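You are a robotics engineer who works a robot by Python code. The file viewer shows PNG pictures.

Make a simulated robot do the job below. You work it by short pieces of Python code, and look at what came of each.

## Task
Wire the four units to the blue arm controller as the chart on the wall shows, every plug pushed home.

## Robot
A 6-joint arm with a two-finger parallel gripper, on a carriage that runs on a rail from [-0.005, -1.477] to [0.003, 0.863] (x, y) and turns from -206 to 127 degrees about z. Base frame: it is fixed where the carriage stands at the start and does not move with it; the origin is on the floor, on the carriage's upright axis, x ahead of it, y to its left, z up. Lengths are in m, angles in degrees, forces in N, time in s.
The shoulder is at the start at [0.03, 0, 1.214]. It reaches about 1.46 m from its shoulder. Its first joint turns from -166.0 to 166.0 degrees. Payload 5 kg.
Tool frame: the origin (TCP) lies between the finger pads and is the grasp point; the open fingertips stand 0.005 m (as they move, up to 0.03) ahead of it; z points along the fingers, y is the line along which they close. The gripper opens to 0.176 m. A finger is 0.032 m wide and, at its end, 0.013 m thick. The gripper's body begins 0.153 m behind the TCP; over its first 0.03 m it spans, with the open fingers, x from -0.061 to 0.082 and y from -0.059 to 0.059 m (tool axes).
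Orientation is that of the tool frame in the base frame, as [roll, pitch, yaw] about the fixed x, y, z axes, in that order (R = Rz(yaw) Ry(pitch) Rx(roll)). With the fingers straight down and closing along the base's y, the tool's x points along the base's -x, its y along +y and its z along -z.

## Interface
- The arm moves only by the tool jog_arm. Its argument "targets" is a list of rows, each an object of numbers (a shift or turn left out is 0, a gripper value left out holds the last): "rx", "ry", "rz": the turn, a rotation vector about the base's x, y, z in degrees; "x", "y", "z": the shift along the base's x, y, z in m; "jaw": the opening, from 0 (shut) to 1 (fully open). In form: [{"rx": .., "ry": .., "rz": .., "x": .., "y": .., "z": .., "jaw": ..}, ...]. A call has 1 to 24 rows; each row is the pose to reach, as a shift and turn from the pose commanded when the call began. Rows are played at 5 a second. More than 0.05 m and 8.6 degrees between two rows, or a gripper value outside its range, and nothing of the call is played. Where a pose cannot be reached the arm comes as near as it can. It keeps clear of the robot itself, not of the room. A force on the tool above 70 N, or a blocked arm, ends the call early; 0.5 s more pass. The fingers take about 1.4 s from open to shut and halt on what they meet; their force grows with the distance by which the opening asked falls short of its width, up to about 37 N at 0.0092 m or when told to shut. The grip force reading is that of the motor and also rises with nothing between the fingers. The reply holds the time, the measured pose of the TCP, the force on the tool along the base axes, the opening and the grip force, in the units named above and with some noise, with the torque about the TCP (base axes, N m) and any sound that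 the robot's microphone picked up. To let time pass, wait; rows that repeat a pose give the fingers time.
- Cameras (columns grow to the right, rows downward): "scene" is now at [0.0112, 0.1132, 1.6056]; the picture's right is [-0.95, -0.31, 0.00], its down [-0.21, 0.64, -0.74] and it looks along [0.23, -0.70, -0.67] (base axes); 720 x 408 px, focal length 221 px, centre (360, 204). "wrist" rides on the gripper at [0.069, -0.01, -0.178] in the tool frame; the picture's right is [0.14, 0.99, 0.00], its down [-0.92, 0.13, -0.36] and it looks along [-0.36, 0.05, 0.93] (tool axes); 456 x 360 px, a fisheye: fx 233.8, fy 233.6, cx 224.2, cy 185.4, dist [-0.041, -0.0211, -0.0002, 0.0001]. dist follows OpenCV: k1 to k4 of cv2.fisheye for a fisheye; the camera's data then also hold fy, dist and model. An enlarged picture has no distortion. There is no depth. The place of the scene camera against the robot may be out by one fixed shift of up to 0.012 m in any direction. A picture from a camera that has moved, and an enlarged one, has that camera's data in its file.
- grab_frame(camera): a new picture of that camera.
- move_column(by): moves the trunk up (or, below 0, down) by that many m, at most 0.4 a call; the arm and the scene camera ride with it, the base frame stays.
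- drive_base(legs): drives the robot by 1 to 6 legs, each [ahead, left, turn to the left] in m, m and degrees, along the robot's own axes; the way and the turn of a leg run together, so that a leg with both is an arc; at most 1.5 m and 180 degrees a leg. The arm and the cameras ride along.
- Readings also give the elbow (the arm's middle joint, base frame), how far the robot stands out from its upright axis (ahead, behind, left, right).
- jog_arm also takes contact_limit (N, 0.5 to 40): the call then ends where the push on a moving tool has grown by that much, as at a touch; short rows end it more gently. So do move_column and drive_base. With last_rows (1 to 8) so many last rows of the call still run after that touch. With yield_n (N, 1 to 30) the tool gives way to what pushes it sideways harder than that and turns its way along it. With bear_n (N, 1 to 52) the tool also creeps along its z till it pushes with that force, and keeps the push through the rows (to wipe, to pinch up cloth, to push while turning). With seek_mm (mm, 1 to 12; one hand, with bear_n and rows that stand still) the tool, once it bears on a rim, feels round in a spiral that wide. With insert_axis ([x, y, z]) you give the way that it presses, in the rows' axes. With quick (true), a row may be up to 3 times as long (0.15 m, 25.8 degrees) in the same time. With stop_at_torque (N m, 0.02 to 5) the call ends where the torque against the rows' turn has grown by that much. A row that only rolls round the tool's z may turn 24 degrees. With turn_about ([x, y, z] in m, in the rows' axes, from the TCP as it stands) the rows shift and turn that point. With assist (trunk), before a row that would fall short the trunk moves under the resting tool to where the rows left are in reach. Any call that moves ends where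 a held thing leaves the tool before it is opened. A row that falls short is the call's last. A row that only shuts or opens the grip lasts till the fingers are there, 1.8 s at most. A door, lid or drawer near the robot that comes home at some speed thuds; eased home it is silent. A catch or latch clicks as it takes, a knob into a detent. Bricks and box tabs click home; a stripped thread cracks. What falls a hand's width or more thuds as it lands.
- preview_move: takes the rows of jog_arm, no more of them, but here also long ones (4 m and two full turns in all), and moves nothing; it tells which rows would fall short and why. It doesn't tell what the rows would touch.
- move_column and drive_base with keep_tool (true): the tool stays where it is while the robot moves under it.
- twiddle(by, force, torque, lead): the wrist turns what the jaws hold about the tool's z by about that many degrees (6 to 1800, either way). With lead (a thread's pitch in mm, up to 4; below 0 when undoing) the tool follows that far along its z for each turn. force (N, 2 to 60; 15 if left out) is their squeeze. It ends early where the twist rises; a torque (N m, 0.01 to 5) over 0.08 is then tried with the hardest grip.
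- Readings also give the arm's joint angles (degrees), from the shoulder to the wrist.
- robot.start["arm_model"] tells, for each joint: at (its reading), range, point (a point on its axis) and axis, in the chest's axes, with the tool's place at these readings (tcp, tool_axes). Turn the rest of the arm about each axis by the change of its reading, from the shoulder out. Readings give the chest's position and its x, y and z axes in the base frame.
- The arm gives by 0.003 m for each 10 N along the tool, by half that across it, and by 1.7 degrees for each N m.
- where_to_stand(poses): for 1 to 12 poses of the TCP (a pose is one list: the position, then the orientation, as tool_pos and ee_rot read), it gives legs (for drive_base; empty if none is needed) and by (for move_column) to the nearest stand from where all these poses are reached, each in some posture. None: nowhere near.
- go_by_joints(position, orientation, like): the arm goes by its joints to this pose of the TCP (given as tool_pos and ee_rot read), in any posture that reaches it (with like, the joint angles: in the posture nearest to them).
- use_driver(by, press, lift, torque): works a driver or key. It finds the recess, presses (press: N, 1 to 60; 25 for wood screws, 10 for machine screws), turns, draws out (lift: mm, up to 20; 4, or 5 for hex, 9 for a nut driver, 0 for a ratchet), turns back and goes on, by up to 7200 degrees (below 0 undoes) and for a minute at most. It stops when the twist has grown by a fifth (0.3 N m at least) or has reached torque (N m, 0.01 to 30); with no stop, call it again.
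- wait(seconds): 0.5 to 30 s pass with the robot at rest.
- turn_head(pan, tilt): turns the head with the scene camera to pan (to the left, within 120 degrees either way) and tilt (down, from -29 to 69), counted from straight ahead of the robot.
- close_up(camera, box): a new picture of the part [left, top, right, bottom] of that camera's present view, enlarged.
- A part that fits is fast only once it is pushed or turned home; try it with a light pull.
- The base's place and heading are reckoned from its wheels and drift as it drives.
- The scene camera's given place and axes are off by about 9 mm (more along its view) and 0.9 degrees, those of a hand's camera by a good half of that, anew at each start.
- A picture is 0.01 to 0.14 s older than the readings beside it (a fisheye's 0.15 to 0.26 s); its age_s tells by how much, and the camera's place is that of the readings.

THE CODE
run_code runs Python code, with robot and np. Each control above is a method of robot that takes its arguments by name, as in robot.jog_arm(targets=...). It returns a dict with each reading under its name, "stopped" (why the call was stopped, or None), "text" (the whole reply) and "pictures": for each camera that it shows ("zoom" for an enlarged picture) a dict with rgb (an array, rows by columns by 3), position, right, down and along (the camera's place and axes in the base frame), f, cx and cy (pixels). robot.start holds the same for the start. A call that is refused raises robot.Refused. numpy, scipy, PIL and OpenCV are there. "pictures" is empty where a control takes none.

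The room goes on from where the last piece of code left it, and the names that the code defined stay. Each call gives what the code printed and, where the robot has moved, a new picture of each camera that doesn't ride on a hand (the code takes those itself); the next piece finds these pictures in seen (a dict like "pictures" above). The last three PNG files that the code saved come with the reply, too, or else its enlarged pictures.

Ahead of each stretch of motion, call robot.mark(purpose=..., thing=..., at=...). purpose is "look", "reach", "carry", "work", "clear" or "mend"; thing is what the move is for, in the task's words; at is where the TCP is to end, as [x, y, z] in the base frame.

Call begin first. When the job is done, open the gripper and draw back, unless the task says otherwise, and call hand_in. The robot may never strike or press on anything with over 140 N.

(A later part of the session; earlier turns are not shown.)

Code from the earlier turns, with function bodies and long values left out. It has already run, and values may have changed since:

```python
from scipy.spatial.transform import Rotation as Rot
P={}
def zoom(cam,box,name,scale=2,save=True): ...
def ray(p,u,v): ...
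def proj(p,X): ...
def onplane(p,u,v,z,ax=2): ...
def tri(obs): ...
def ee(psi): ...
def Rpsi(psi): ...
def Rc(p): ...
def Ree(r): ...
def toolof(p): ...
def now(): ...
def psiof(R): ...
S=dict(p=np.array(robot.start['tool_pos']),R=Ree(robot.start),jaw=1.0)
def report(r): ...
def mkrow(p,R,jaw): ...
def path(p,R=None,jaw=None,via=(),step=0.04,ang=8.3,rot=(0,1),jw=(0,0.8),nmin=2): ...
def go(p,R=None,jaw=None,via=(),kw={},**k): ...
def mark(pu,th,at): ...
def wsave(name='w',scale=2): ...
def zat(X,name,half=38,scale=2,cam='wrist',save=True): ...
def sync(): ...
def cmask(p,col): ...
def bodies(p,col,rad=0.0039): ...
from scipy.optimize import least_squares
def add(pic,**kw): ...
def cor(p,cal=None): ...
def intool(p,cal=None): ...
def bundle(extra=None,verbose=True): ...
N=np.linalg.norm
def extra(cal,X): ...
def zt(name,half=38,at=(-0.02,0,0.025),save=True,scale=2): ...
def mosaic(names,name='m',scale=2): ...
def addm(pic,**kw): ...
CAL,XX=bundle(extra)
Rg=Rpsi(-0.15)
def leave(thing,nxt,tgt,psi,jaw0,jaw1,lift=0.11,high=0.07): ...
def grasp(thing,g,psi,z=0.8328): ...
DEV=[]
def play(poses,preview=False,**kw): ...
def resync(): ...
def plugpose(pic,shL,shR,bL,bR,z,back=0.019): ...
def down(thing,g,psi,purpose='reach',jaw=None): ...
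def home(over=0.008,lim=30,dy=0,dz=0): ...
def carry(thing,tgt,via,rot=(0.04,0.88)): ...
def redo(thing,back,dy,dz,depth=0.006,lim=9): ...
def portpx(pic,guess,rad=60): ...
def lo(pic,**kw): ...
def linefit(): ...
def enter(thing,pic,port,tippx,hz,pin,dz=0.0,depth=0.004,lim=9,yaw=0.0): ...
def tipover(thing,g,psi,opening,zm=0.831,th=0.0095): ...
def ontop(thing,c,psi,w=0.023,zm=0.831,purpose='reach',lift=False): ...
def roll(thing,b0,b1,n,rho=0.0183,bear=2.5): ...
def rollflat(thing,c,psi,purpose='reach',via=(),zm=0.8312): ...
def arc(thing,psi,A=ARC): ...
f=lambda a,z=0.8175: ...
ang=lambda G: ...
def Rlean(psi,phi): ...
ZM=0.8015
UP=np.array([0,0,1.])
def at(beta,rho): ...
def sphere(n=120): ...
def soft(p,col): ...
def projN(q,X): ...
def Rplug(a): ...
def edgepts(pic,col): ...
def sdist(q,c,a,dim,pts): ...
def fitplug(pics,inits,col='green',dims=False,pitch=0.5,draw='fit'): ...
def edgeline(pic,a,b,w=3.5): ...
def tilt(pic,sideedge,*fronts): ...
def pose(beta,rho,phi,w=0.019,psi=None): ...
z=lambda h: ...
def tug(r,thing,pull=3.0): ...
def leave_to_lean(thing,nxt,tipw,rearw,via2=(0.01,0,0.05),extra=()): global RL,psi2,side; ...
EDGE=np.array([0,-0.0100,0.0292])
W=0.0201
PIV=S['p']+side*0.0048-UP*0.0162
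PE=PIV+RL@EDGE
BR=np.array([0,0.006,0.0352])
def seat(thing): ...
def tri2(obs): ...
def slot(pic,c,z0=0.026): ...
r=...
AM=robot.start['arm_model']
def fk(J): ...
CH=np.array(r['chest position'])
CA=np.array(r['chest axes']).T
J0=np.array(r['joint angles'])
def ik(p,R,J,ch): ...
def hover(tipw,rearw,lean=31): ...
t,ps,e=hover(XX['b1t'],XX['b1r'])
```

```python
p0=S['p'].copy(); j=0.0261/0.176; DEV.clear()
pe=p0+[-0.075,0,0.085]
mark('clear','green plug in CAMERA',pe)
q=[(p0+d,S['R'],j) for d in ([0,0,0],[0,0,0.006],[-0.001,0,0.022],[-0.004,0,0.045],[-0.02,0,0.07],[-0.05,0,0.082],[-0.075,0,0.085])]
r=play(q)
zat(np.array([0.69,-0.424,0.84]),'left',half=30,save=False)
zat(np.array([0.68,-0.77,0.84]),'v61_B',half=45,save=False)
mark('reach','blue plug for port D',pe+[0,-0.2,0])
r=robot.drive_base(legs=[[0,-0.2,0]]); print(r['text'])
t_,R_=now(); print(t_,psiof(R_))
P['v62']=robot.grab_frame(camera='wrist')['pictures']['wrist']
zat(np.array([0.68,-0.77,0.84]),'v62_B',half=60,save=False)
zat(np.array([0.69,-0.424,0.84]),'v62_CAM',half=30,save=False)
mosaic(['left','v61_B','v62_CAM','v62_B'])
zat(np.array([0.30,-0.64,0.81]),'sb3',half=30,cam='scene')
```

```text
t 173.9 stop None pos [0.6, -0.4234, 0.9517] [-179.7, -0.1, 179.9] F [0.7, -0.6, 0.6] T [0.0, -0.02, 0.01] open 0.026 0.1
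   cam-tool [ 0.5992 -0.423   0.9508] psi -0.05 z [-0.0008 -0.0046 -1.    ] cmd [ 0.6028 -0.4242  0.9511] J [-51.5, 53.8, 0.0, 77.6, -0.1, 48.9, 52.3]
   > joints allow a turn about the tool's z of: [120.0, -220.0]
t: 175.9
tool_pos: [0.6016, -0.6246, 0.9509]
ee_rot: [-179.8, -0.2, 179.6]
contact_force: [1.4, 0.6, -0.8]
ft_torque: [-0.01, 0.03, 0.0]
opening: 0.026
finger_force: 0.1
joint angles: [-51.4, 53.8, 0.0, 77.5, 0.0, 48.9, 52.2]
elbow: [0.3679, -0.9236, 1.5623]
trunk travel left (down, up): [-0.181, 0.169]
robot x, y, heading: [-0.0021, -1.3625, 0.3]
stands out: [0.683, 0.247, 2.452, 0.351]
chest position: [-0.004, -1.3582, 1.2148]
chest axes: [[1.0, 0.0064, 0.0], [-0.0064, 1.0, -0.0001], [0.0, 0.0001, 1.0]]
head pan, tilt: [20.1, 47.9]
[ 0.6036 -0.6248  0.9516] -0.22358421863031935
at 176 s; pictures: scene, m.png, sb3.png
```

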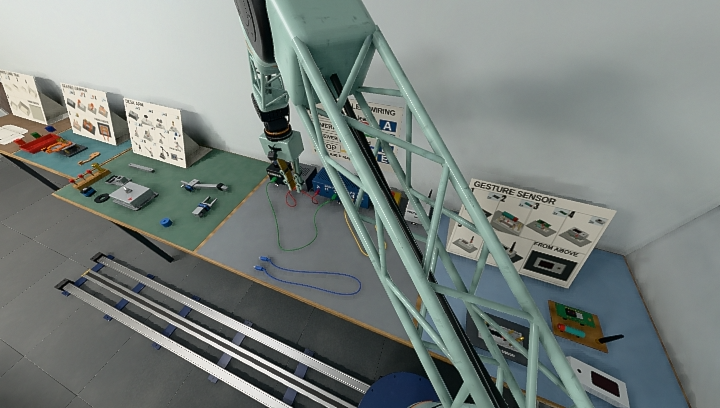

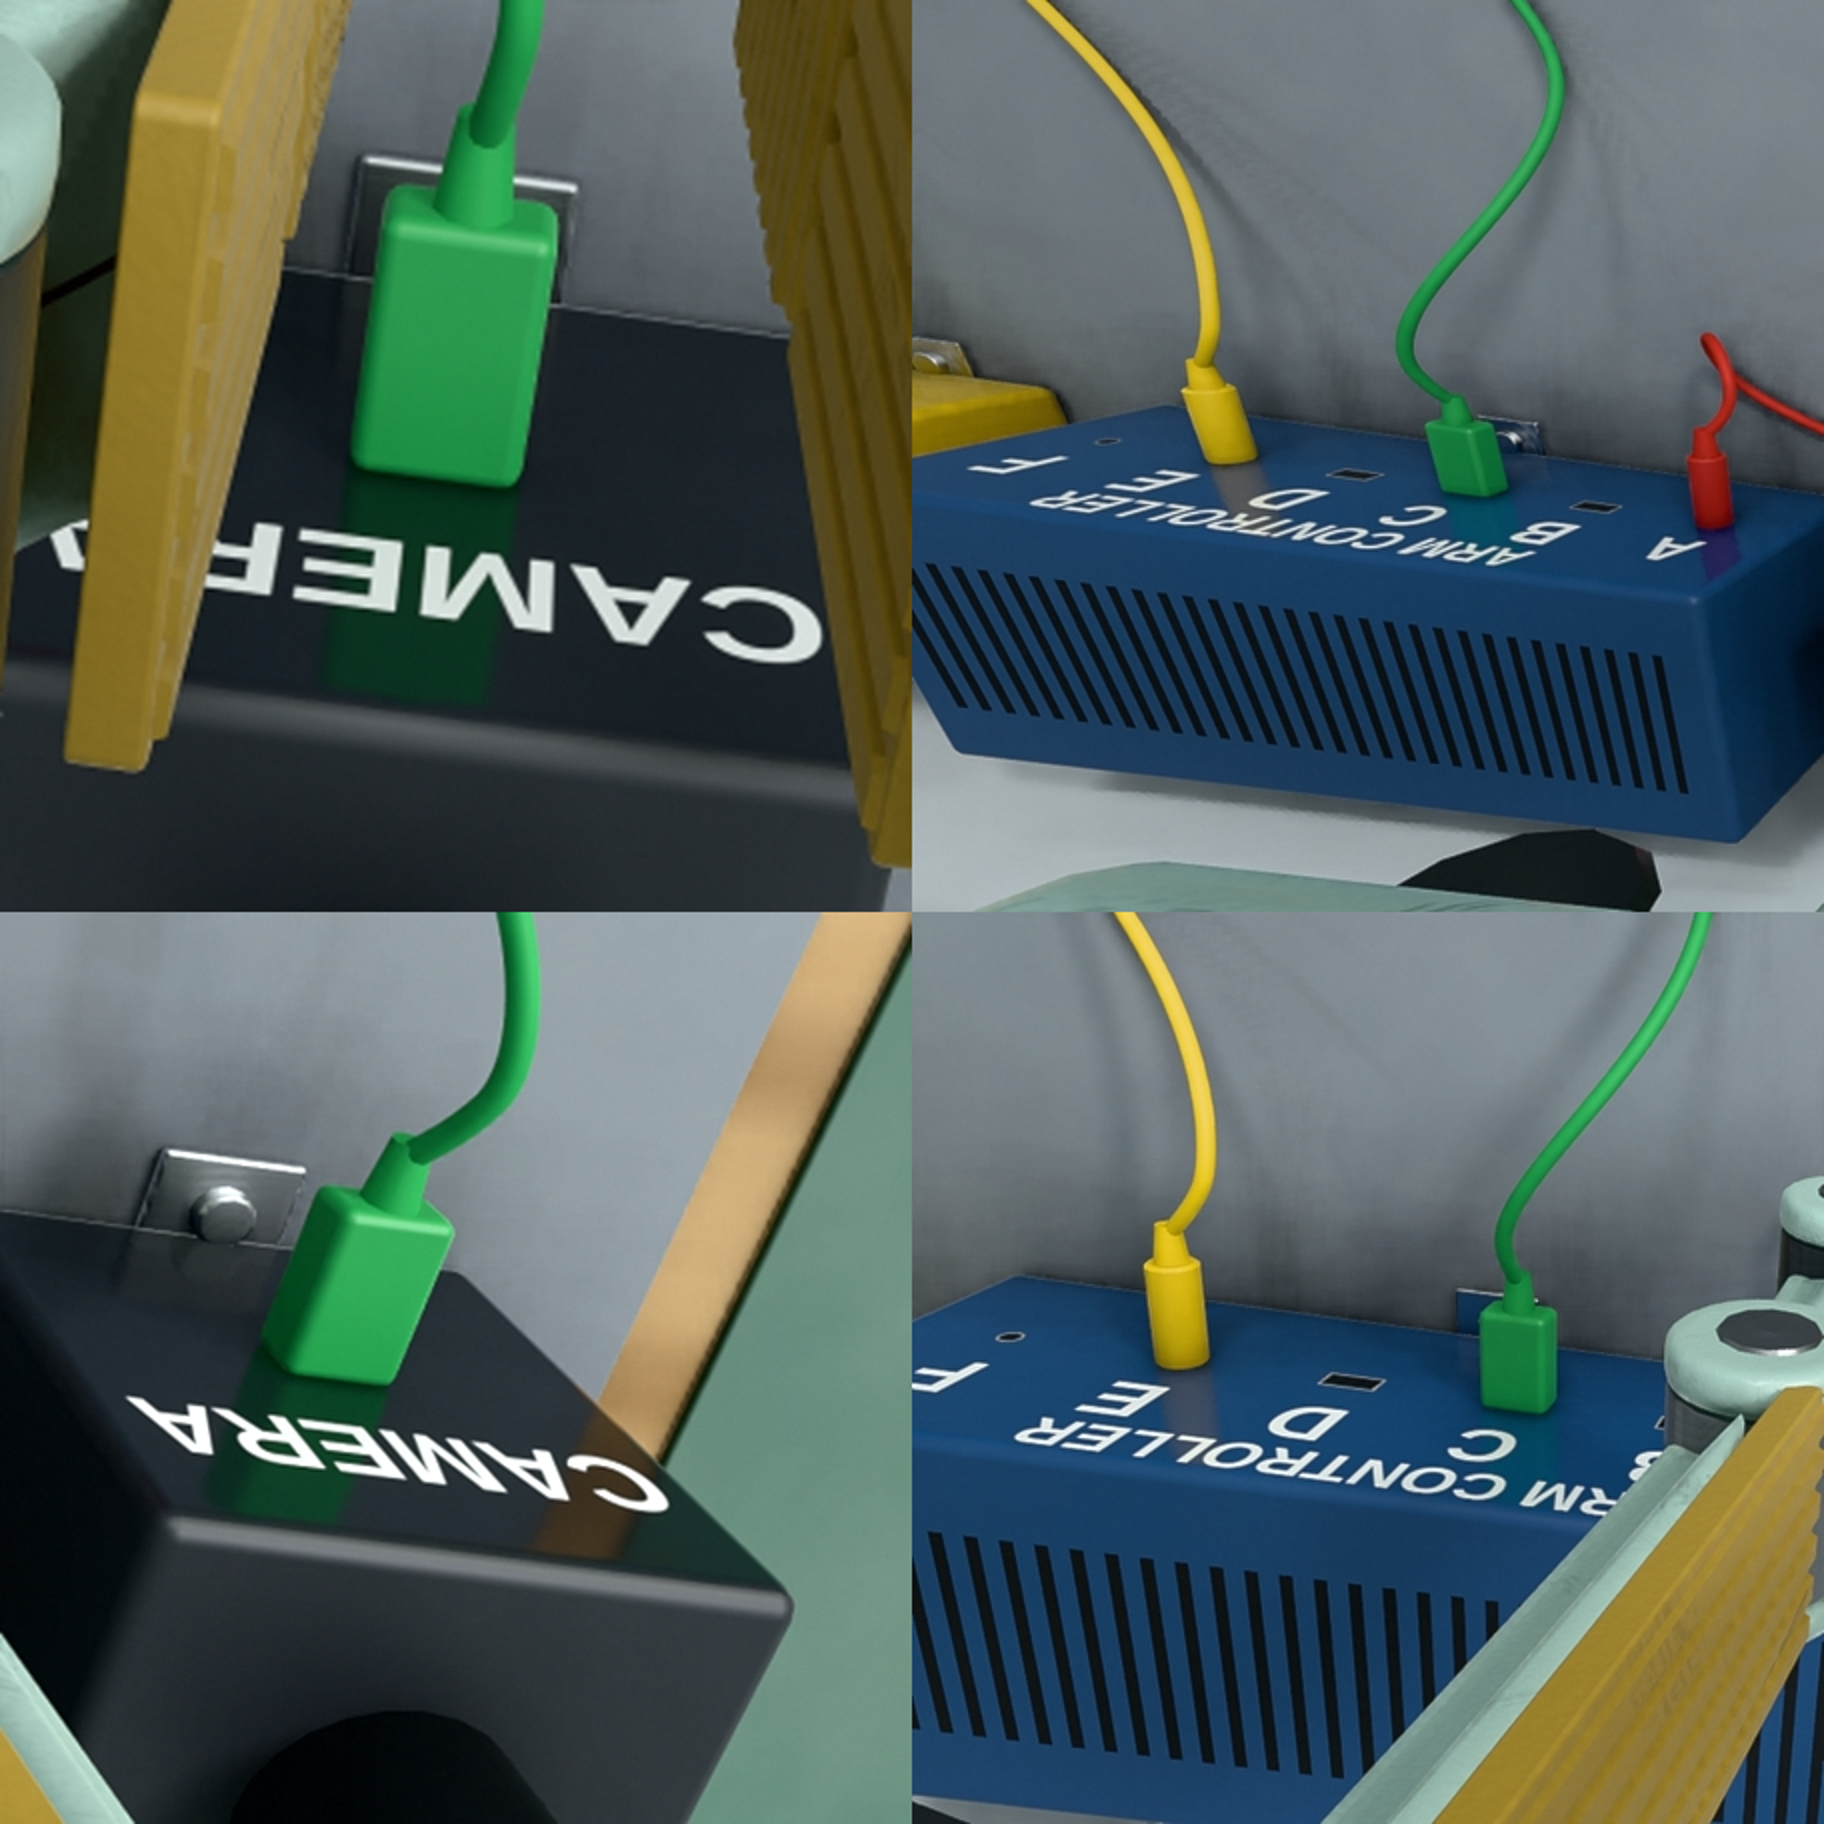

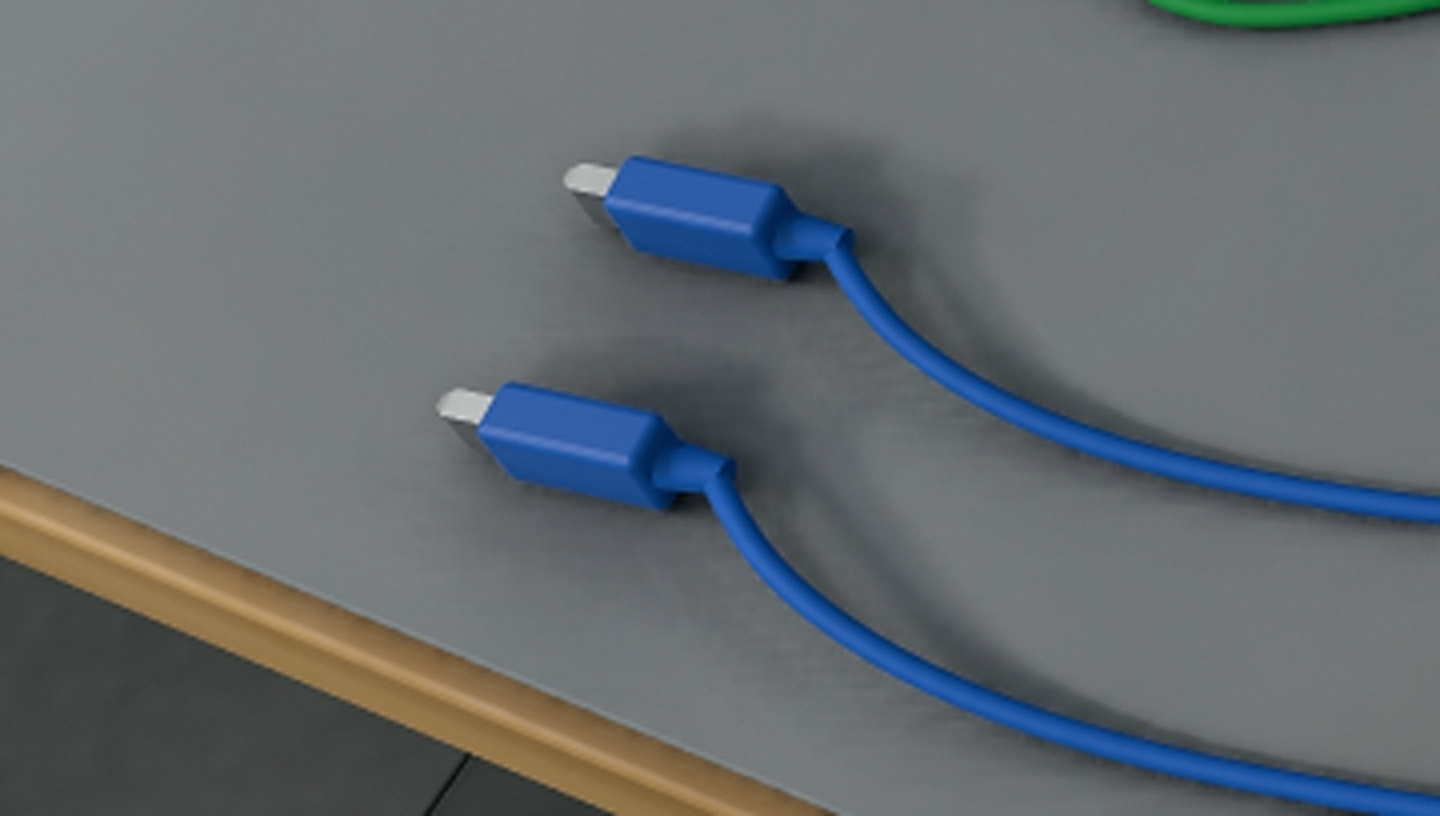

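```python
print('D',onplane(cor(P['v61_B']),(1355-912)/2,475/2,0.84),onplane(cor(P['v62_B']),(1352-912)/2,(1382-912)/2,0.84))
for n,pts in (('sb',[(437,411),(748,470),(536,157),(838,213)]),('sb3',[(438,403),(730,460),(565,177),(850,230)])):
    print(n,[onplane(P[n],u/2,v/2,z).round(4) for (u,v),z in zip(pts,(0.8155,0.8125,0.8155,0.8125))])
# body top size of the blue plugs
f=lambda u,v:onplane(P['sb'],u/2,v/2,0.8175)
print('len',N(f(608,137)-f(772,169)),'thick',N(f(690,152)-f(668,200)))
S['p']=np.array([0.6026,-0.6247,0.9512]); S['R']=Rot.from_matrix([Ree(r),R_]).mean().as_matrix(); DEV.clear()
tgt,psi2,e=hover(XX['b1t'],XX['b1r']); side=Rpsi(psi2)@np.array([0,-1.,0]); RL=Rlean(psi2,31)
q=path(tgt,RL,via=[S['p']+[-0.15,0,0],tgt+[0.01,0,0.07]],rot=(0.02,0.95),ang=7.5)
print(len(q),robot.preview_move(targets=[mkrow(*a) for a in q[:24]])['text'])
for a in q: print(a[0].round(4),(a[0]+a[1]@[0,0.0206,0.0292]).round(4),(a[0]+a[1]@EDGE).round(4))
```

```text
D [ 0.6942 -0.7985  0.84  ] [ 0.6979 -0.8014  0.84  ]
sb [array([ 0.2833, -0.6028,  0.8155]), array([ 0.2926, -0.6494,  0.8125]), array([ 0.3231, -0.5964,  0.8155]), array([ 0.3325, -0.6431,  0.8125])]
sb3 [array([ 0.2838, -0.6011,  0.8155]), array([ 0.2927, -0.6483,  0.8125]), array([ 0.3235, -0.5947,  0.8155]), array([ 0.3327, -0.642 ,  0.8125])]
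len 0.026422182172202983 thick 0.007969267992557537
15 would fall short: row 14, 15 (row 14: the arm would meet the robot's body; short by 0.013 m and 5.0 degrees; no clear posture reaches the last pose from here; it does with the tool turned by [-11.0, 9.0, -5.0] degrees about the base axes; with assist the robot looks for a place from which the rows are in reach)
[ 0.5893 -0.6247  0.9511] [ 0.5883 -0.6049  0.9214] [ 0.5907 -0.6354  0.9222]
[ 0.5666 -0.625   0.9505] [ 0.5644 -0.6062  0.9202] [ 0.5703 -0.6362  0.922 ]
[ 0.5386 -0.6256  0.9492] [ 0.5351 -0.608   0.9182] [ 0.5446 -0.637   0.9211]
[ 0.5106 -0.6265  0.947 ] [ 0.5061 -0.6103  0.9155] [ 0.5189 -0.6378  0.9195]
[ 0.4827 -0.6275  0.9442] [ 0.4774 -0.6128  0.912 ] [ 0.4932 -0.6385  0.9173]
[ 0.4548 -0.6288  0.9405] [ 0.4489 -0.6157  0.9078] [ 0.4675 -0.6391  0.9143]
[ 0.4271 -0.6303  0.9359] [ 0.4208 -0.6188  0.9027] [ 0.4418 -0.6397  0.9105]
[ 0.3996 -0.6318  0.9304] [ 0.3931 -0.6221  0.8966] [ 0.4162 -0.6401  0.9057]
[ 0.3723 -0.6335  0.9237] [ 0.366  -0.6256  0.8895] [ 0.3907 -0.6404  0.8998]
[ 0.3455 -0.6353  0.9156] [ 0.3394 -0.6291  0.8809] [ 0.3653 -0.6405  0.8925]
[ 0.3193 -0.6372  0.9056] [ 0.3137 -0.6326  0.8706] [ 0.3404 -0.6406  0.8833]
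[ 0.2943 -0.6391  0.8929] [ 0.2894 -0.6361  0.8576] [ 0.3164 -0.6404  0.8714]
[ 0.272  -0.6407  0.8761] [ 0.268  -0.6394  0.8406] [ 0.2948 -0.64    0.8554]
[ 0.2589 -0.6417  0.8582] [ 0.256  -0.6417  0.8226] [ 0.2822 -0.6388  0.8382]
[ 0.2552 -0.6419  0.8459] [ 0.2526 -0.6422  0.8102] [ 0.2785 -0.6384  0.826 ]
at 176 s; pictures: scene
```

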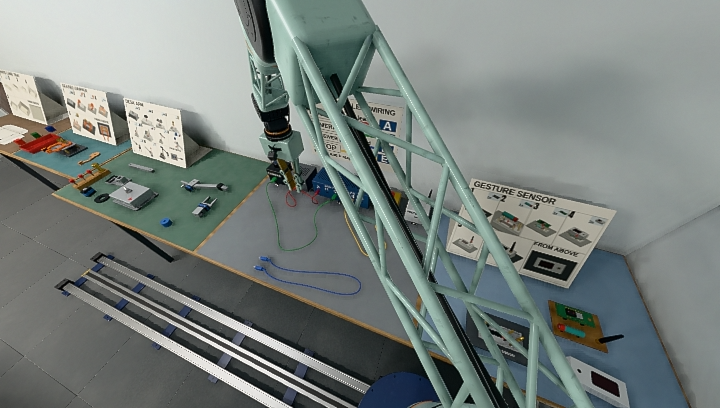

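```python
def pl(p,R): return [float(x) for x in np.r_[p,Rot.from_matrix(R).as_euler('xyz',degrees=True)]]
poses=[pl(tgt,RL),pl(tgt-[0,0,0.01],RL),pl(tgt+[0.033,0.005,-0.016],Rpsi(psi2)),pl([0.67,-0.801,0.866],Rg),pl([0.67,-1.134,0.866],Rg)]
print(robot.where_to_stand(poses=poses)['text'])
sp=robot.grab_frame(camera='scene')['pictures']['scene']; print(sp['position'])
CH=np.array(r['chest position']); J=np.array(r['joint angles'])
for a in q: J=ik(a[0],a[1],J,CH); print(J.round(1))
# pure swing about the first joint
sh=CH+[0.03,0,0]
qq=[(sh+Rot.from_euler('z',a,degrees=True).apply(S['p']-sh),Rot.from_euler('z',a,degrees=True).as_matrix()@S['R'],S['jaw']) for a in np.arange(2,48,2)]
print(robot.preview_move(targets=[mkrow(*a) for a in qq])['text'])
```

```text
legs: [[0.0, 0.0, 15.0]]
by: 0.0
[ 0.0639 -1.1142  1.5959]
[-52.6  53.3   0.   78.9  -2.5  48.1  50.3]
[-54.7  52.3   0.   81.6  -6.   46.5  47.9]
[-57.   51.2   0.   84.8  -9.8  44.6  46.2]
[-59.5  50.2   0.   88.  -13.8  42.6  45. ]
[-62.   49.3   0.   91.1 -18.2  40.6  44.3]
[-64.5  48.6   0.   94.2 -22.9  38.7  44. ]
[-67.1  48.    0.   97.1 -28.   37.   44.3]
[-69.8  47.6   0.  100.  -33.6  35.3  45.2]
[-72.4  47.5   0.  102.8 -39.6  33.9  46.6]
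[-75.1  47.5   0.  105.5 -46.   32.7  48.6]
[-77.7  47.8   0.  108.  -53.   31.7  51.2]
[-80.3  48.5   0.  110.4 -60.5  31.   54.3]
[-82.6  49.6   0.  112.4 -68.7  30.6  58.1]
[-84.2  51.    0.  114.2 -77.5  30.5  61.6]
[-84.6  52.1   0.  114.5 -80.5  30.5  63.6]
would fall short: row 16, 17, 18, 19, 20, 21, 22, 23 (row 16: the arm would meet the robot's body; short by 0.004 m and 0.0 degrees; no clear posture reaches the last pose from here; with assist the robot looks for a place from which the rows are in reach)
at 176 s; pictures: scene
```

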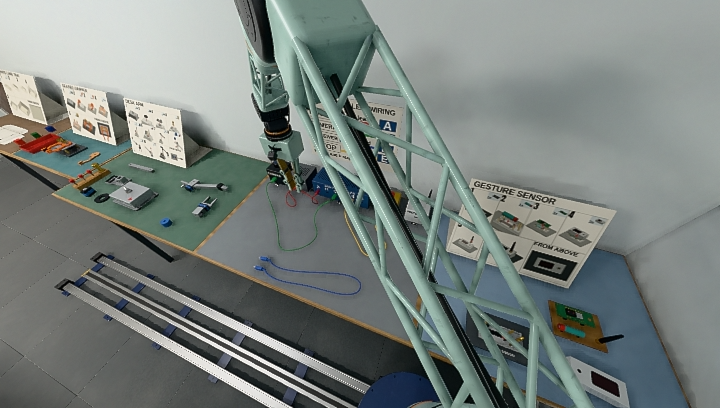

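```python
mark('reach','blue plug for port D',tgt)
r=robot.drive_base(legs=[[0,-0.07,8]]); print(r['text'])
t_,R_=now()
S['p']=(t_+np.array(r['tool_pos']))/2; S['R']=Rot.from_matrix([Ree(r),R_]).mean().as_matrix(); DEV.clear(); print(t_,S['p'])
zat(np.array([0.30,-0.64,0.81]),'sb4',half=30,cam='scene')
zat(np.array([0.6975,-0.80,0.84]),'v63_D',half=40,save=False)
P['v63']=robot.grab_frame(camera='wrist')['pictures']['wrist']; print(proj(P['v63'],XX['b1t']))
zat(np.array([0.696,-1.134,0.84]),'v63_RC',half=30,save=False)
mosaic(['v63_D','v63_RC'])
```

```text
t: 177.2
tool_pos: [0.4942, -0.6168, 0.9522]
ee_rot: [-179.7, 0.0, -172.3]
contact_force: [0.2, -0.7, 1.0]
ft_torque: [0.02, -0.03, 0.0]
opening: 0.026
finger_force: 0.0
joint angles: [-51.5, 53.8, 0.0, 77.5, -0.2, 48.9, 52.3]
elbow: [0.3019, -0.9449, 1.5643]
trunk travel left (down, up): [-0.181, 0.169]
robot x, y, heading: [-0.0029, -1.4212, 8.1]
stands out: [0.682, 0.247, 2.511, 0.298]
chest position: [-0.0054, -1.4252, 1.215]
chest axes: [[0.9894, 0.145, 0.0], [-0.145, 0.9894, 0.0], [0.0, 0.0, 1.0]]
head pan, tilt: [20.1, 47.9]
[ 0.4942 -0.615   0.9519] [ 0.4942 -0.6159  0.9521]
[270.9368  10.4507]
at 177 s; pictures: scene, sb4.png, m.png
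```

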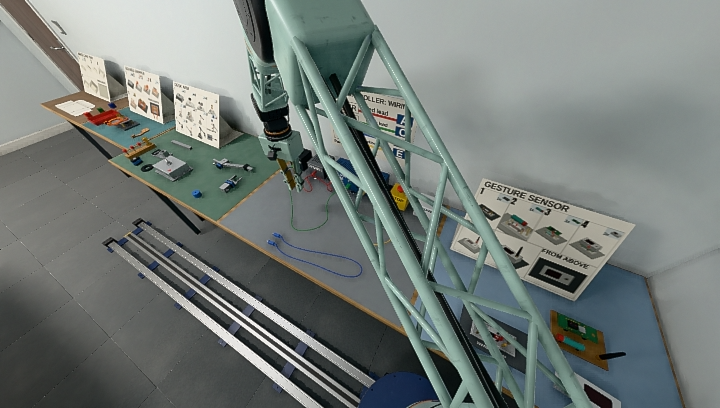

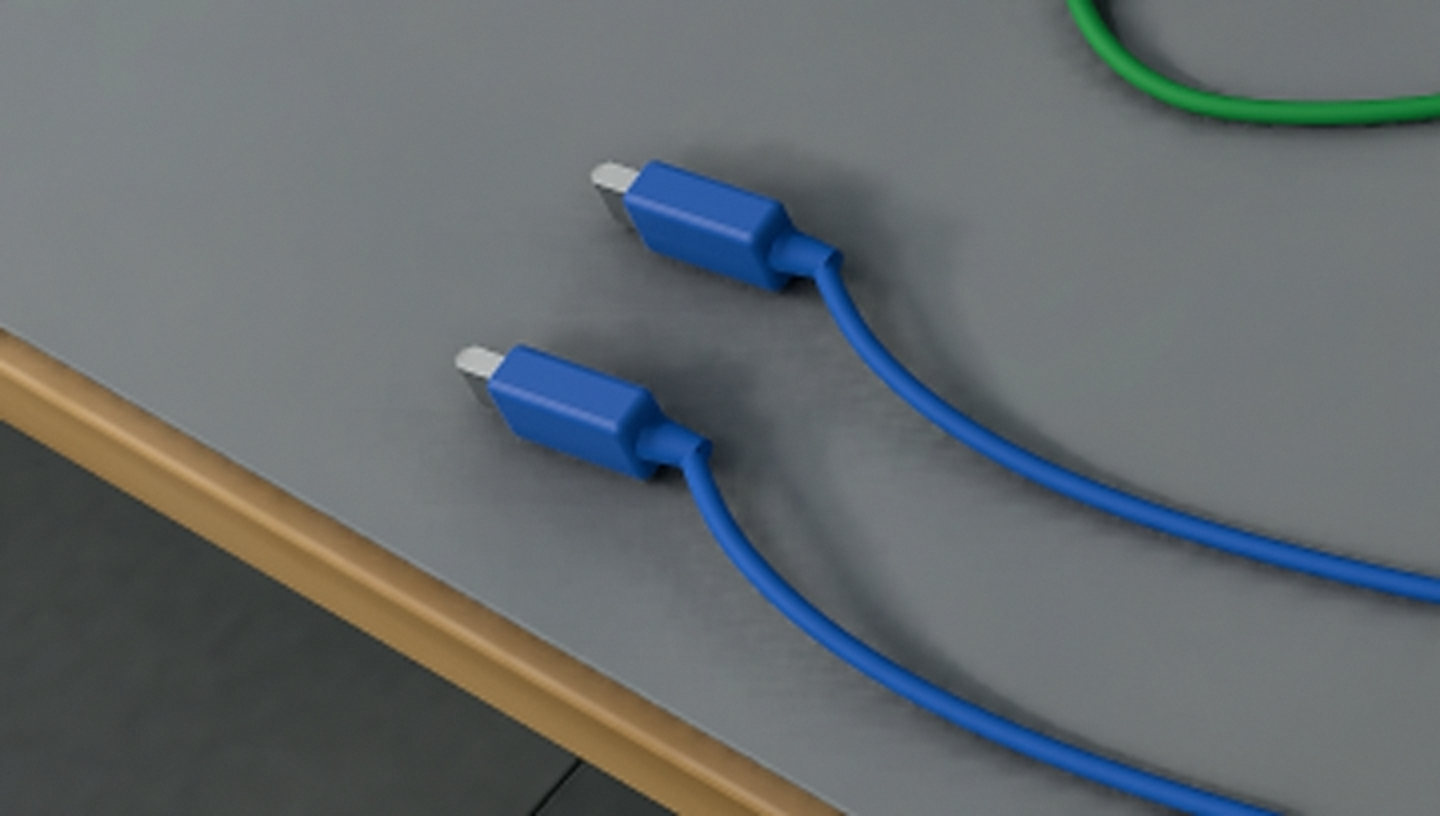

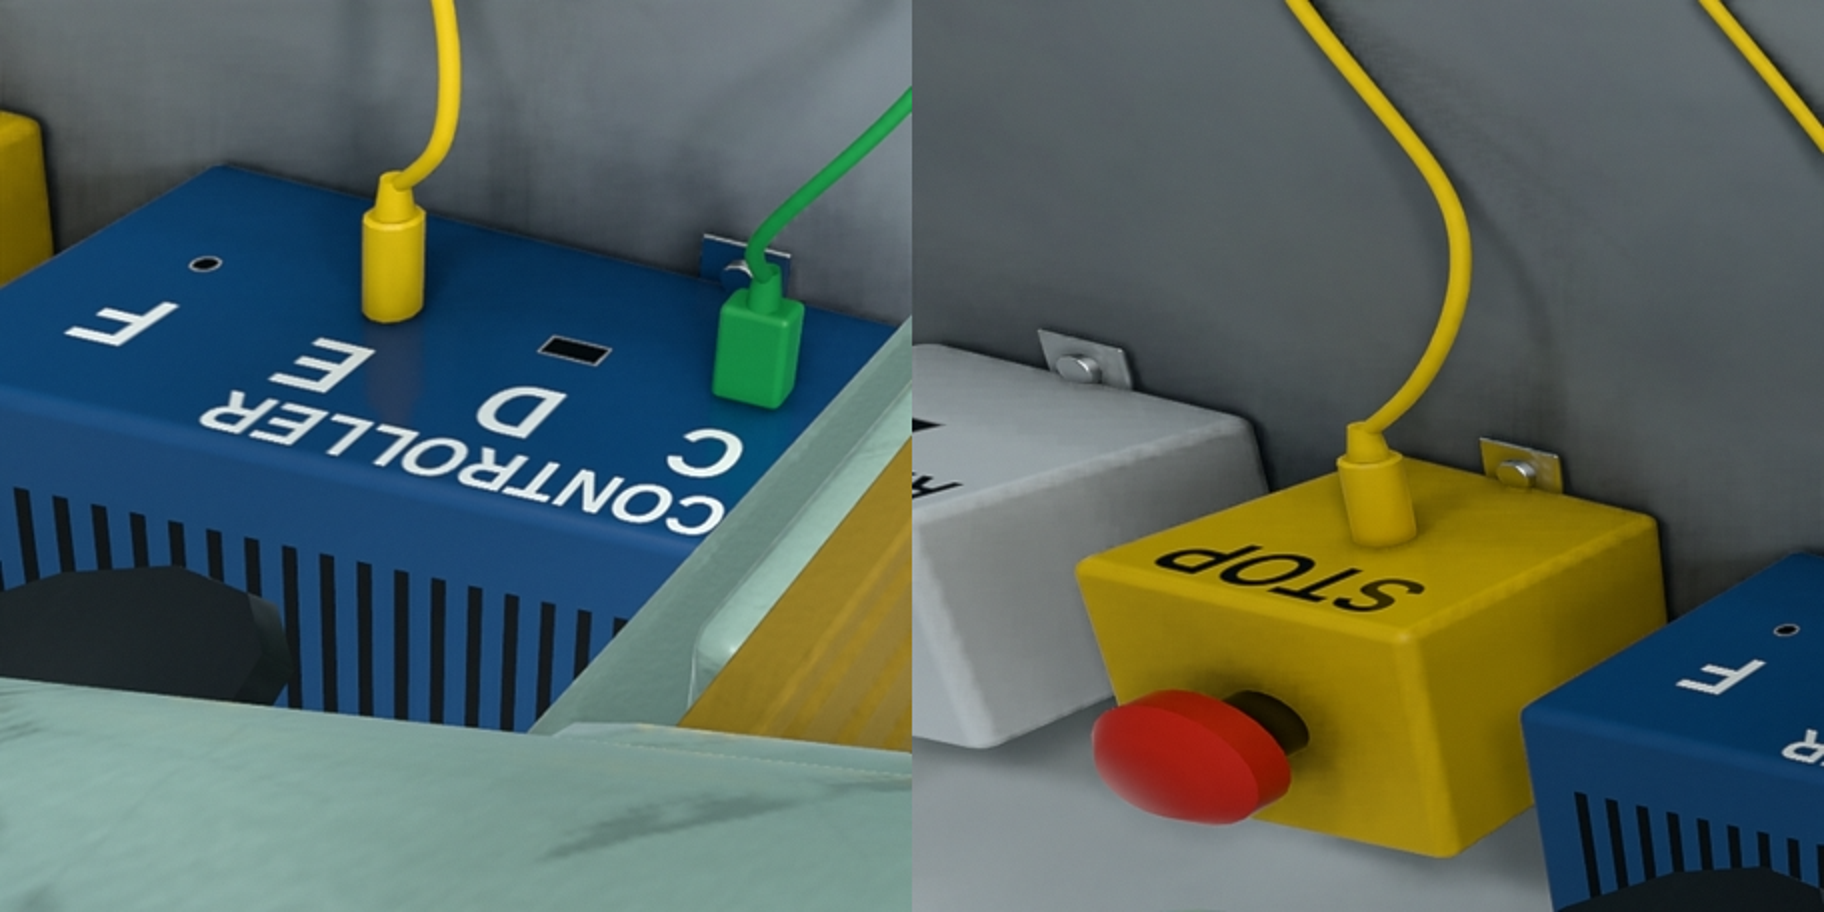

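```python
print('D',onplane(cor(P['v63_D']),575/2,351/2,0.84))
print([onplane(P['sb4'],u/2,v/2,z).round(4) for (u,v),z in zip([(457,357),(707,441),(593,172),(838,250)],(0.8155,0.8125,0.8155,0.8125))])
zat((XX['b1t']+XX['b2r'])/2,'v63_b',half=26)
for k in ('b1t','b1r','b2t','b2r'): print(k,XX[k],proj(cor(P['v63_b']),XX[k])*2)
q=path(tgt,RL,jaw=W/0.176,via=[S['p']+[-0.10,0,0],tgt+[0.01,0,0.07]],rot=(0.0,0.95),ang=7.5)
print(len(q),robot.preview_move(targets=[mkrow(*a) for a in q[:24]])['text'])
```

```text
D [ 0.695  -0.7993  0.84  ]
[array([ 0.2846, -0.5968,  0.8155]), array([ 0.2934, -0.6443,  0.8125]), array([ 0.3247, -0.5902,  0.8155]), array([ 0.3338, -0.6374,  0.8125])]
b1t [ 0.2742 -0.6092  0.8131] [632.7448 263.2009]
b1r [ 0.2809 -0.6545  0.8092] [277.835  220.4979]
b2t [ 0.3134 -0.6031  0.8135] [567.7071 638.2955]
b2r [ 0.32   -0.6481  0.8096] [234.7425 594.8168]
14 every row is in reach
at 177 s; pictures: scene, v63_b.png
```

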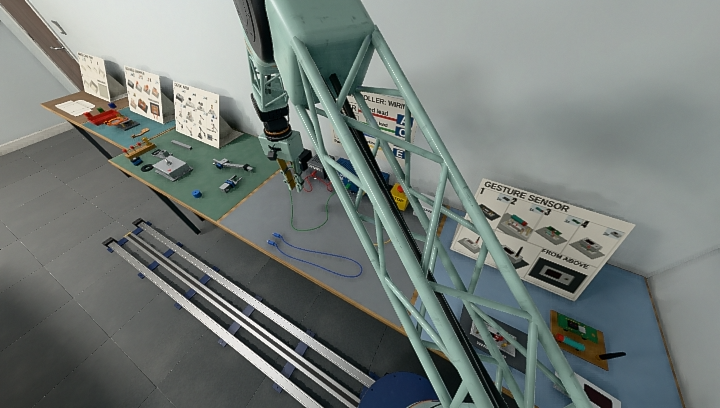

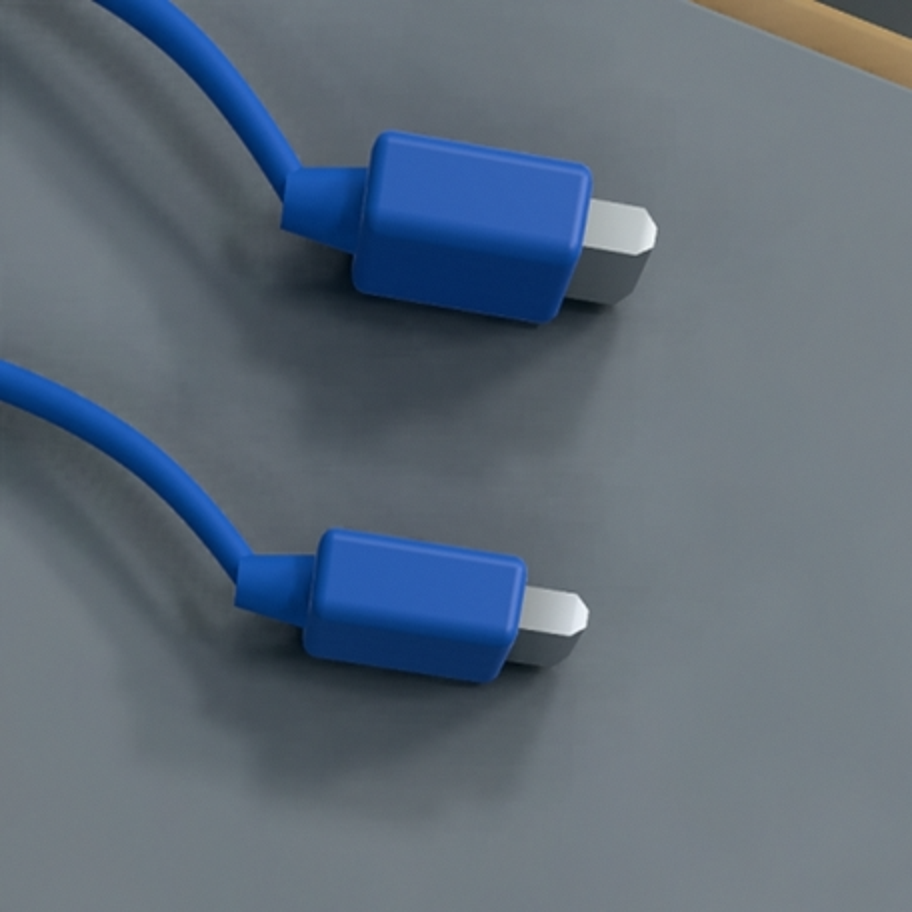

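```python
qq=cor(P['v63_b']); f=lambda u,v,z:onplane(qq,u/2,v/2,z)
for top in (0.817,0.818):
    print('b1 thick',f(488,147,top)-f(476,238,top),'near top',f(476,238,top),'near bottom',f(455,308,ZM+0.0005))
    print('b2 thick',f(428,541,top)-f(417,618,top),'near top',f(417,618,top),'near bottom',f(400,671,ZM+0.0005))
print('len',N(f(372,170,.817)-f(588,208,.817)),'blade',N(f(588,222,.815)-f(657,232,.815)),'blade thick',N(f(612,202,.815)-f(606,251,.815)))
NB=dict(b1t=f(657,232,0.815),b1r=f(284,200,0.8097),b2t=f(588,615,0.815),b2r=f(237,580,0.8097)); print(NB)
for a,b in (((395,131),(580,163)),((365,294),(540,323)),((340,529),(515,556))):
    d=f(*b,0.817)-f(*a,0.817); print(np.degrees(np.arctan2(d[1],d[0])))
print(slot('v63_D',(575,351),(cor(P['v63_D'])['position'][2]-0.84)-0.178))
```

```text
b1 thick [-0.0086 -0.0016  0.    ] near top [ 0.2791 -0.6294  0.817 ] near bottom [ 0.2798 -0.6295  0.802 ]
b2 thick [-0.0082 -0.0014  0.    ] near top [ 0.3181 -0.6236  0.817 ] near bottom [ 0.3195 -0.6234  0.802 ]
b1 thick [-0.0086 -0.0015  0.    ] near top [ 0.2796 -0.6294  0.818 ] near bottom [ 0.2798 -0.6295  0.802 ]
b2 thick [-0.0082 -0.0013  0.    ] near top [ 0.3184 -0.6236  0.818 ] near bottom [ 0.3195 -0.6234  0.802 ]
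len 0.027531735374948345 blade 0.00887965694467145 blade thick 0.004784217540078771
{'b1t': array([ 0.2714, -0.6075,  0.815 ]), 'b1r': array([ 0.279 , -0.6543,  0.8097]), 'b2t': array([ 0.3108, -0.6016,  0.815 ]), 'b2r': array([ 0.3184, -0.6483,  0.8097])}
98.45283997585571
98.60430126017924
98.88323061872495
(array([-0.178 , -0.2122,  0.1177]), np.float64(0.016375), np.float64(-0.21238578245124812))
at 177 s; pictures: none, as the robot has not moved
```

```python
dv=np.array([np.cos(np.radians(98.6)),np.sin(np.radians(98.6)),0])
tip=np.array([0.2721,-0.6079,0.813])
tgt,psi2,e=hover(tip,tip-0.046*dv); side=Rpsi(psi2)@np.array([0,-1.,0]); RL=Rlean(psi2,31)
q=path(tgt,RL,jaw=W/0.176,via=[S['p']+[-0.10,0,0],tgt+[0.01,0,0.07]],rot=(0.0,0.95),ang=7.5)
mark('reach','blue plug for port D',tgt)
r=play(q)
zt('v64_h',half=40,at=(0,0,0.04),save=False)
mosaic(['v51_h','v64_h'])
```

```text
t 181.1 stop None pos [0.2515, -0.6407, 0.846] [-149.1, -0.1, -81.7] F [0.4, -0.2, 0.0] T [0.0, 0.01, -0.01] open 0.0198 0.0
   cam-tool [ 0.2527 -0.6399  0.846 ] psi 98.60 z [ 0.5098  0.0754 -0.857 ] cmd [ 0.2532 -0.6406  0.8459] J [-77.3, 54.2, 0.0, 105.5, -69.0, 32.5, 50.7]
   > joints allow a turn about the tool's z of: [120.0, -220.0]
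at 181 s; pictures: scene, m.png
```

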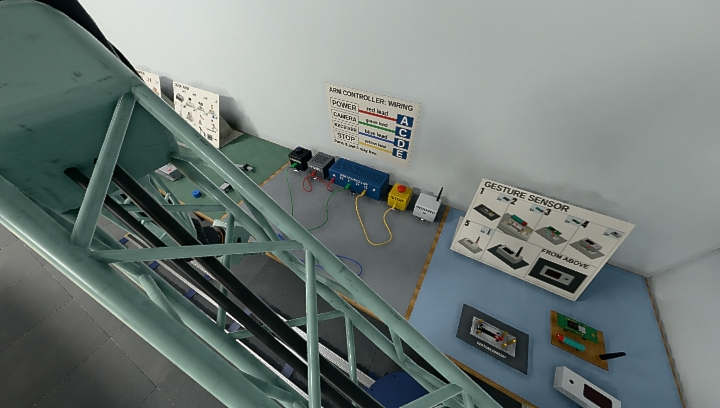

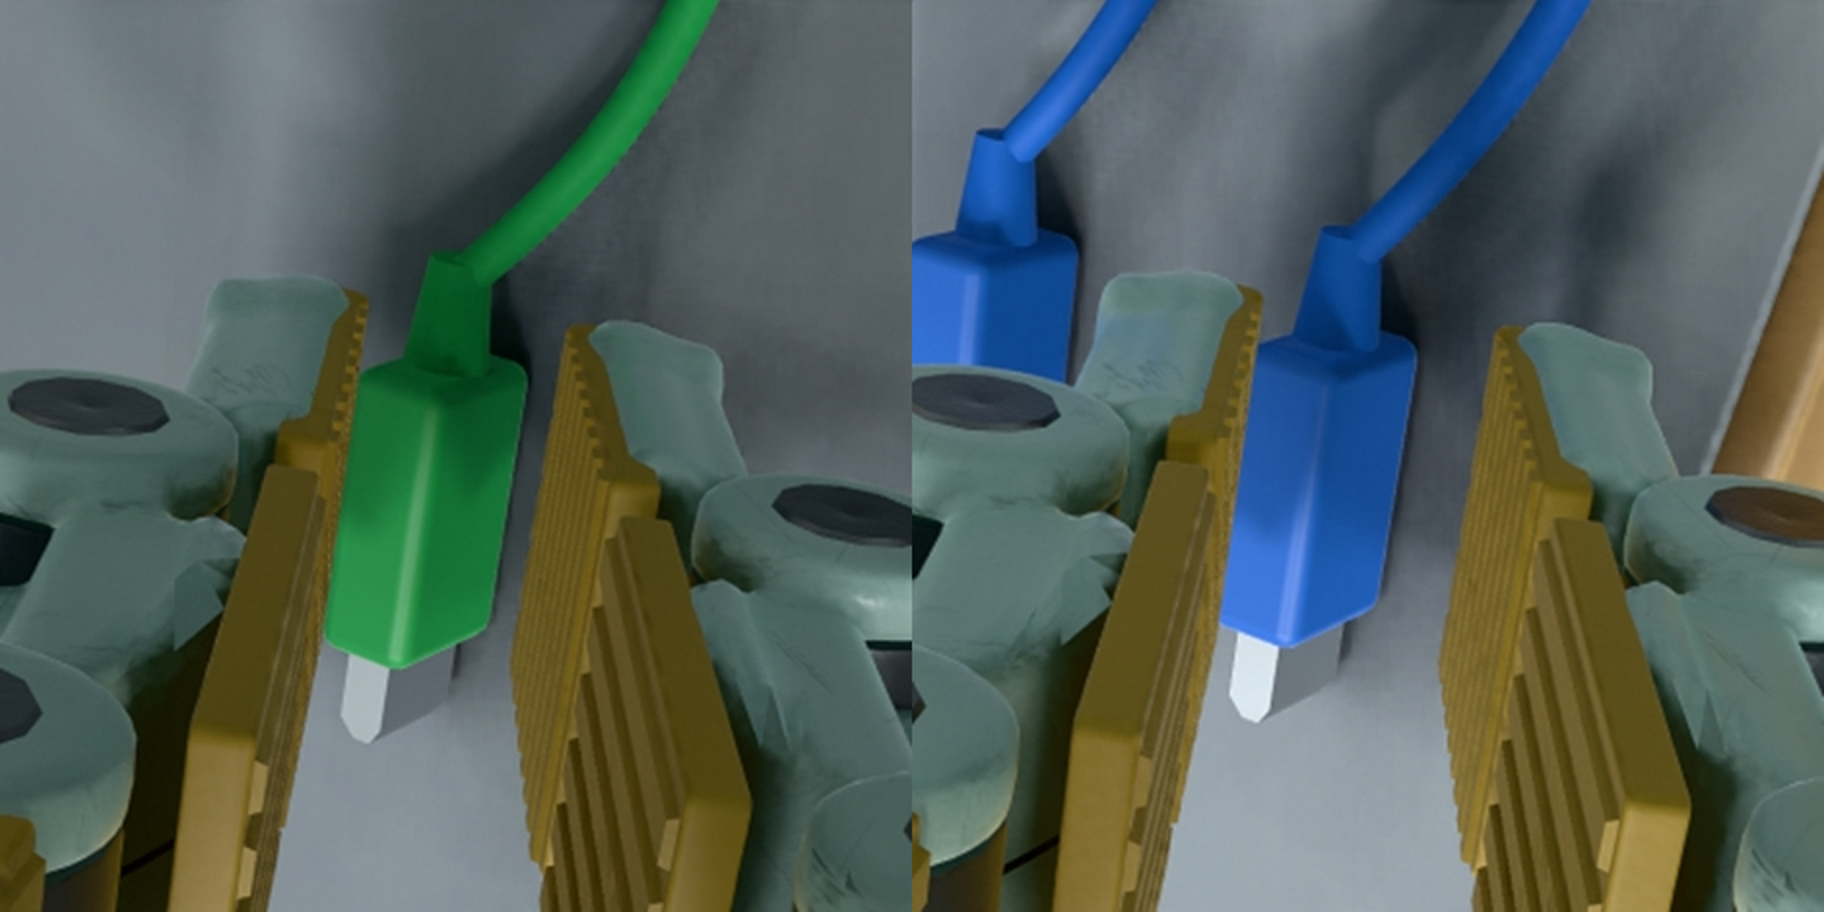

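```python
def touch(thing,shift):
    p0=S['p']+shift; mark('reach',thing,p0-[0,0,0.008])
    return play([(p0-[0,0,dz],RL,S['jaw']) for dz in (.003,.0055,.0075,.009,.0105,.012,.0135)],contact_limit=2.5)
def roll(thing):
    global PIV,PE
    PIV=S['p']+side*0.0048-UP*0.0162; PE=PIV+RL@EDGE; print('PE',PE)
    q=[(at(b,0.0149),S['R'],S['jaw']) for b in (-17,-10,-2,6,14,20,25,29,33)]+[pose(37,0.0147,29.3,W),pose(42,0.0146,27.4,W),pose(47,0.0145,25.4,W)]
    mark('work',thing,q[-1][0]); return play(q)
r=touch('blue plug for port D',side*0.0014-dv*0.0015)
zt('v65_h',half=40,at=(0,0,0.04),save=False)
mosaic(['v52_h','v65_h'])
```

```text
t 182.8 stop stopped in row 6: the force on the tool changed by as much as was asked; the commanded pose now lies on the row's line, as far along as the tool got pos [0.2536, -0.6426, 0.8384] [-149.1, -0.1, -81.7] F [-0.4, -0.3, 0.4] T [0.02, 0.0, 0.01] open 0.0198 0.1
   cam-tool [ 0.2533 -0.6418  0.8374] psi 98.62 z [ 0.5095  0.0765 -0.8571] cmd [ 0.2548 -0.6419  0.8379] J [-77.1, 54.9, 0.0, 105.5, -70.2, 32.2, 52.0]
   > joints allow a turn about the tool's z of: [120.0, -220.0]
   > stopped in row 6: the force on the tool changed by as much as was asked; the commanded pose now lies on the row's line, as far along as the tool got
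at 183 s; pictures: scene, m.png
```

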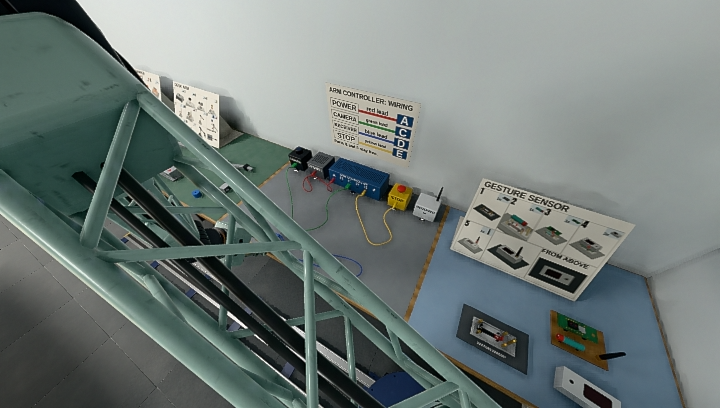

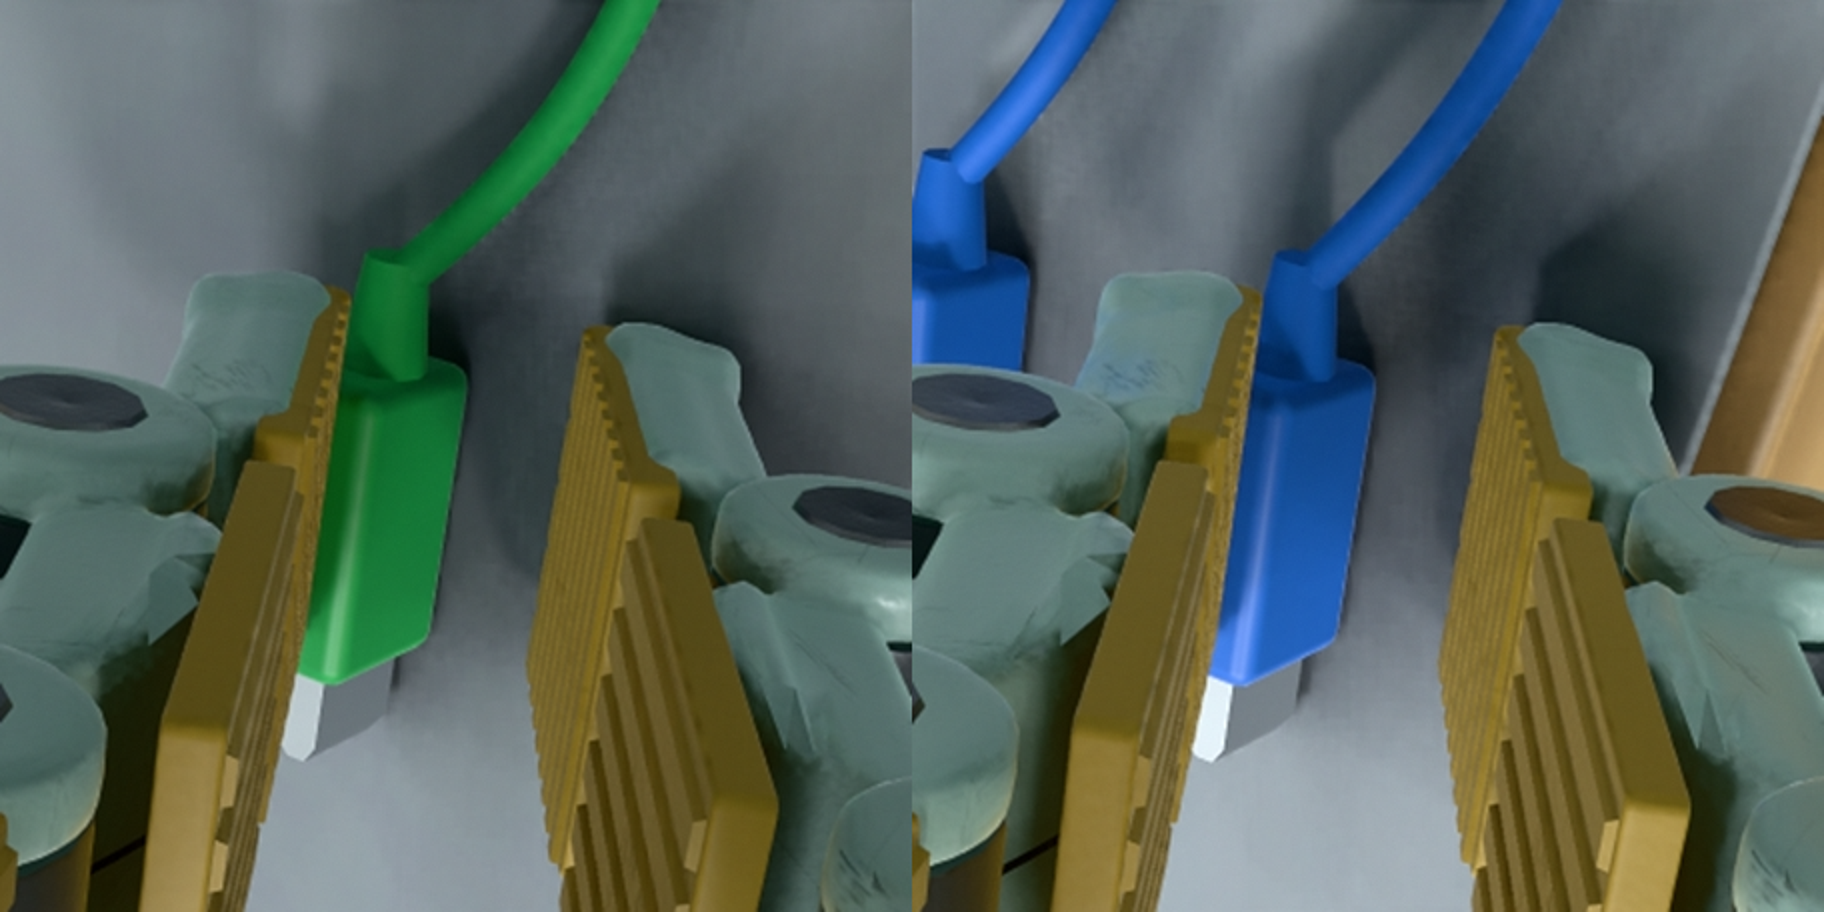

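```python
r=roll('blue plug for port D')
zt('v66_h',half=40,at=(0,0,0.04),save=False)
mosaic(['v53_h','v66_h'])
```

```text
PE [ 0.2829 -0.6376  0.8018]
t 185.5 stop None pos [0.2701, -0.6398, 0.8359] [-154.6, -0.2, -81.8] F [-0.1, -1.0, 5.6] T [0.19, 0.05, 0.04] open 0.0193 0.0
   cam-tool [ 0.2714 -0.6378  0.834 ] psi 98.37 z [ 0.4261  0.0611 -0.9026] cmd [ 0.272  -0.6393  0.8338] J [-73.8, 54.4, 0.0, 103.8, -61.2, 28.2, 40.4]
   > joints allow a turn about the tool's z of: [130.0, -210.0]
at 185 s; pictures: scene, m.png
```

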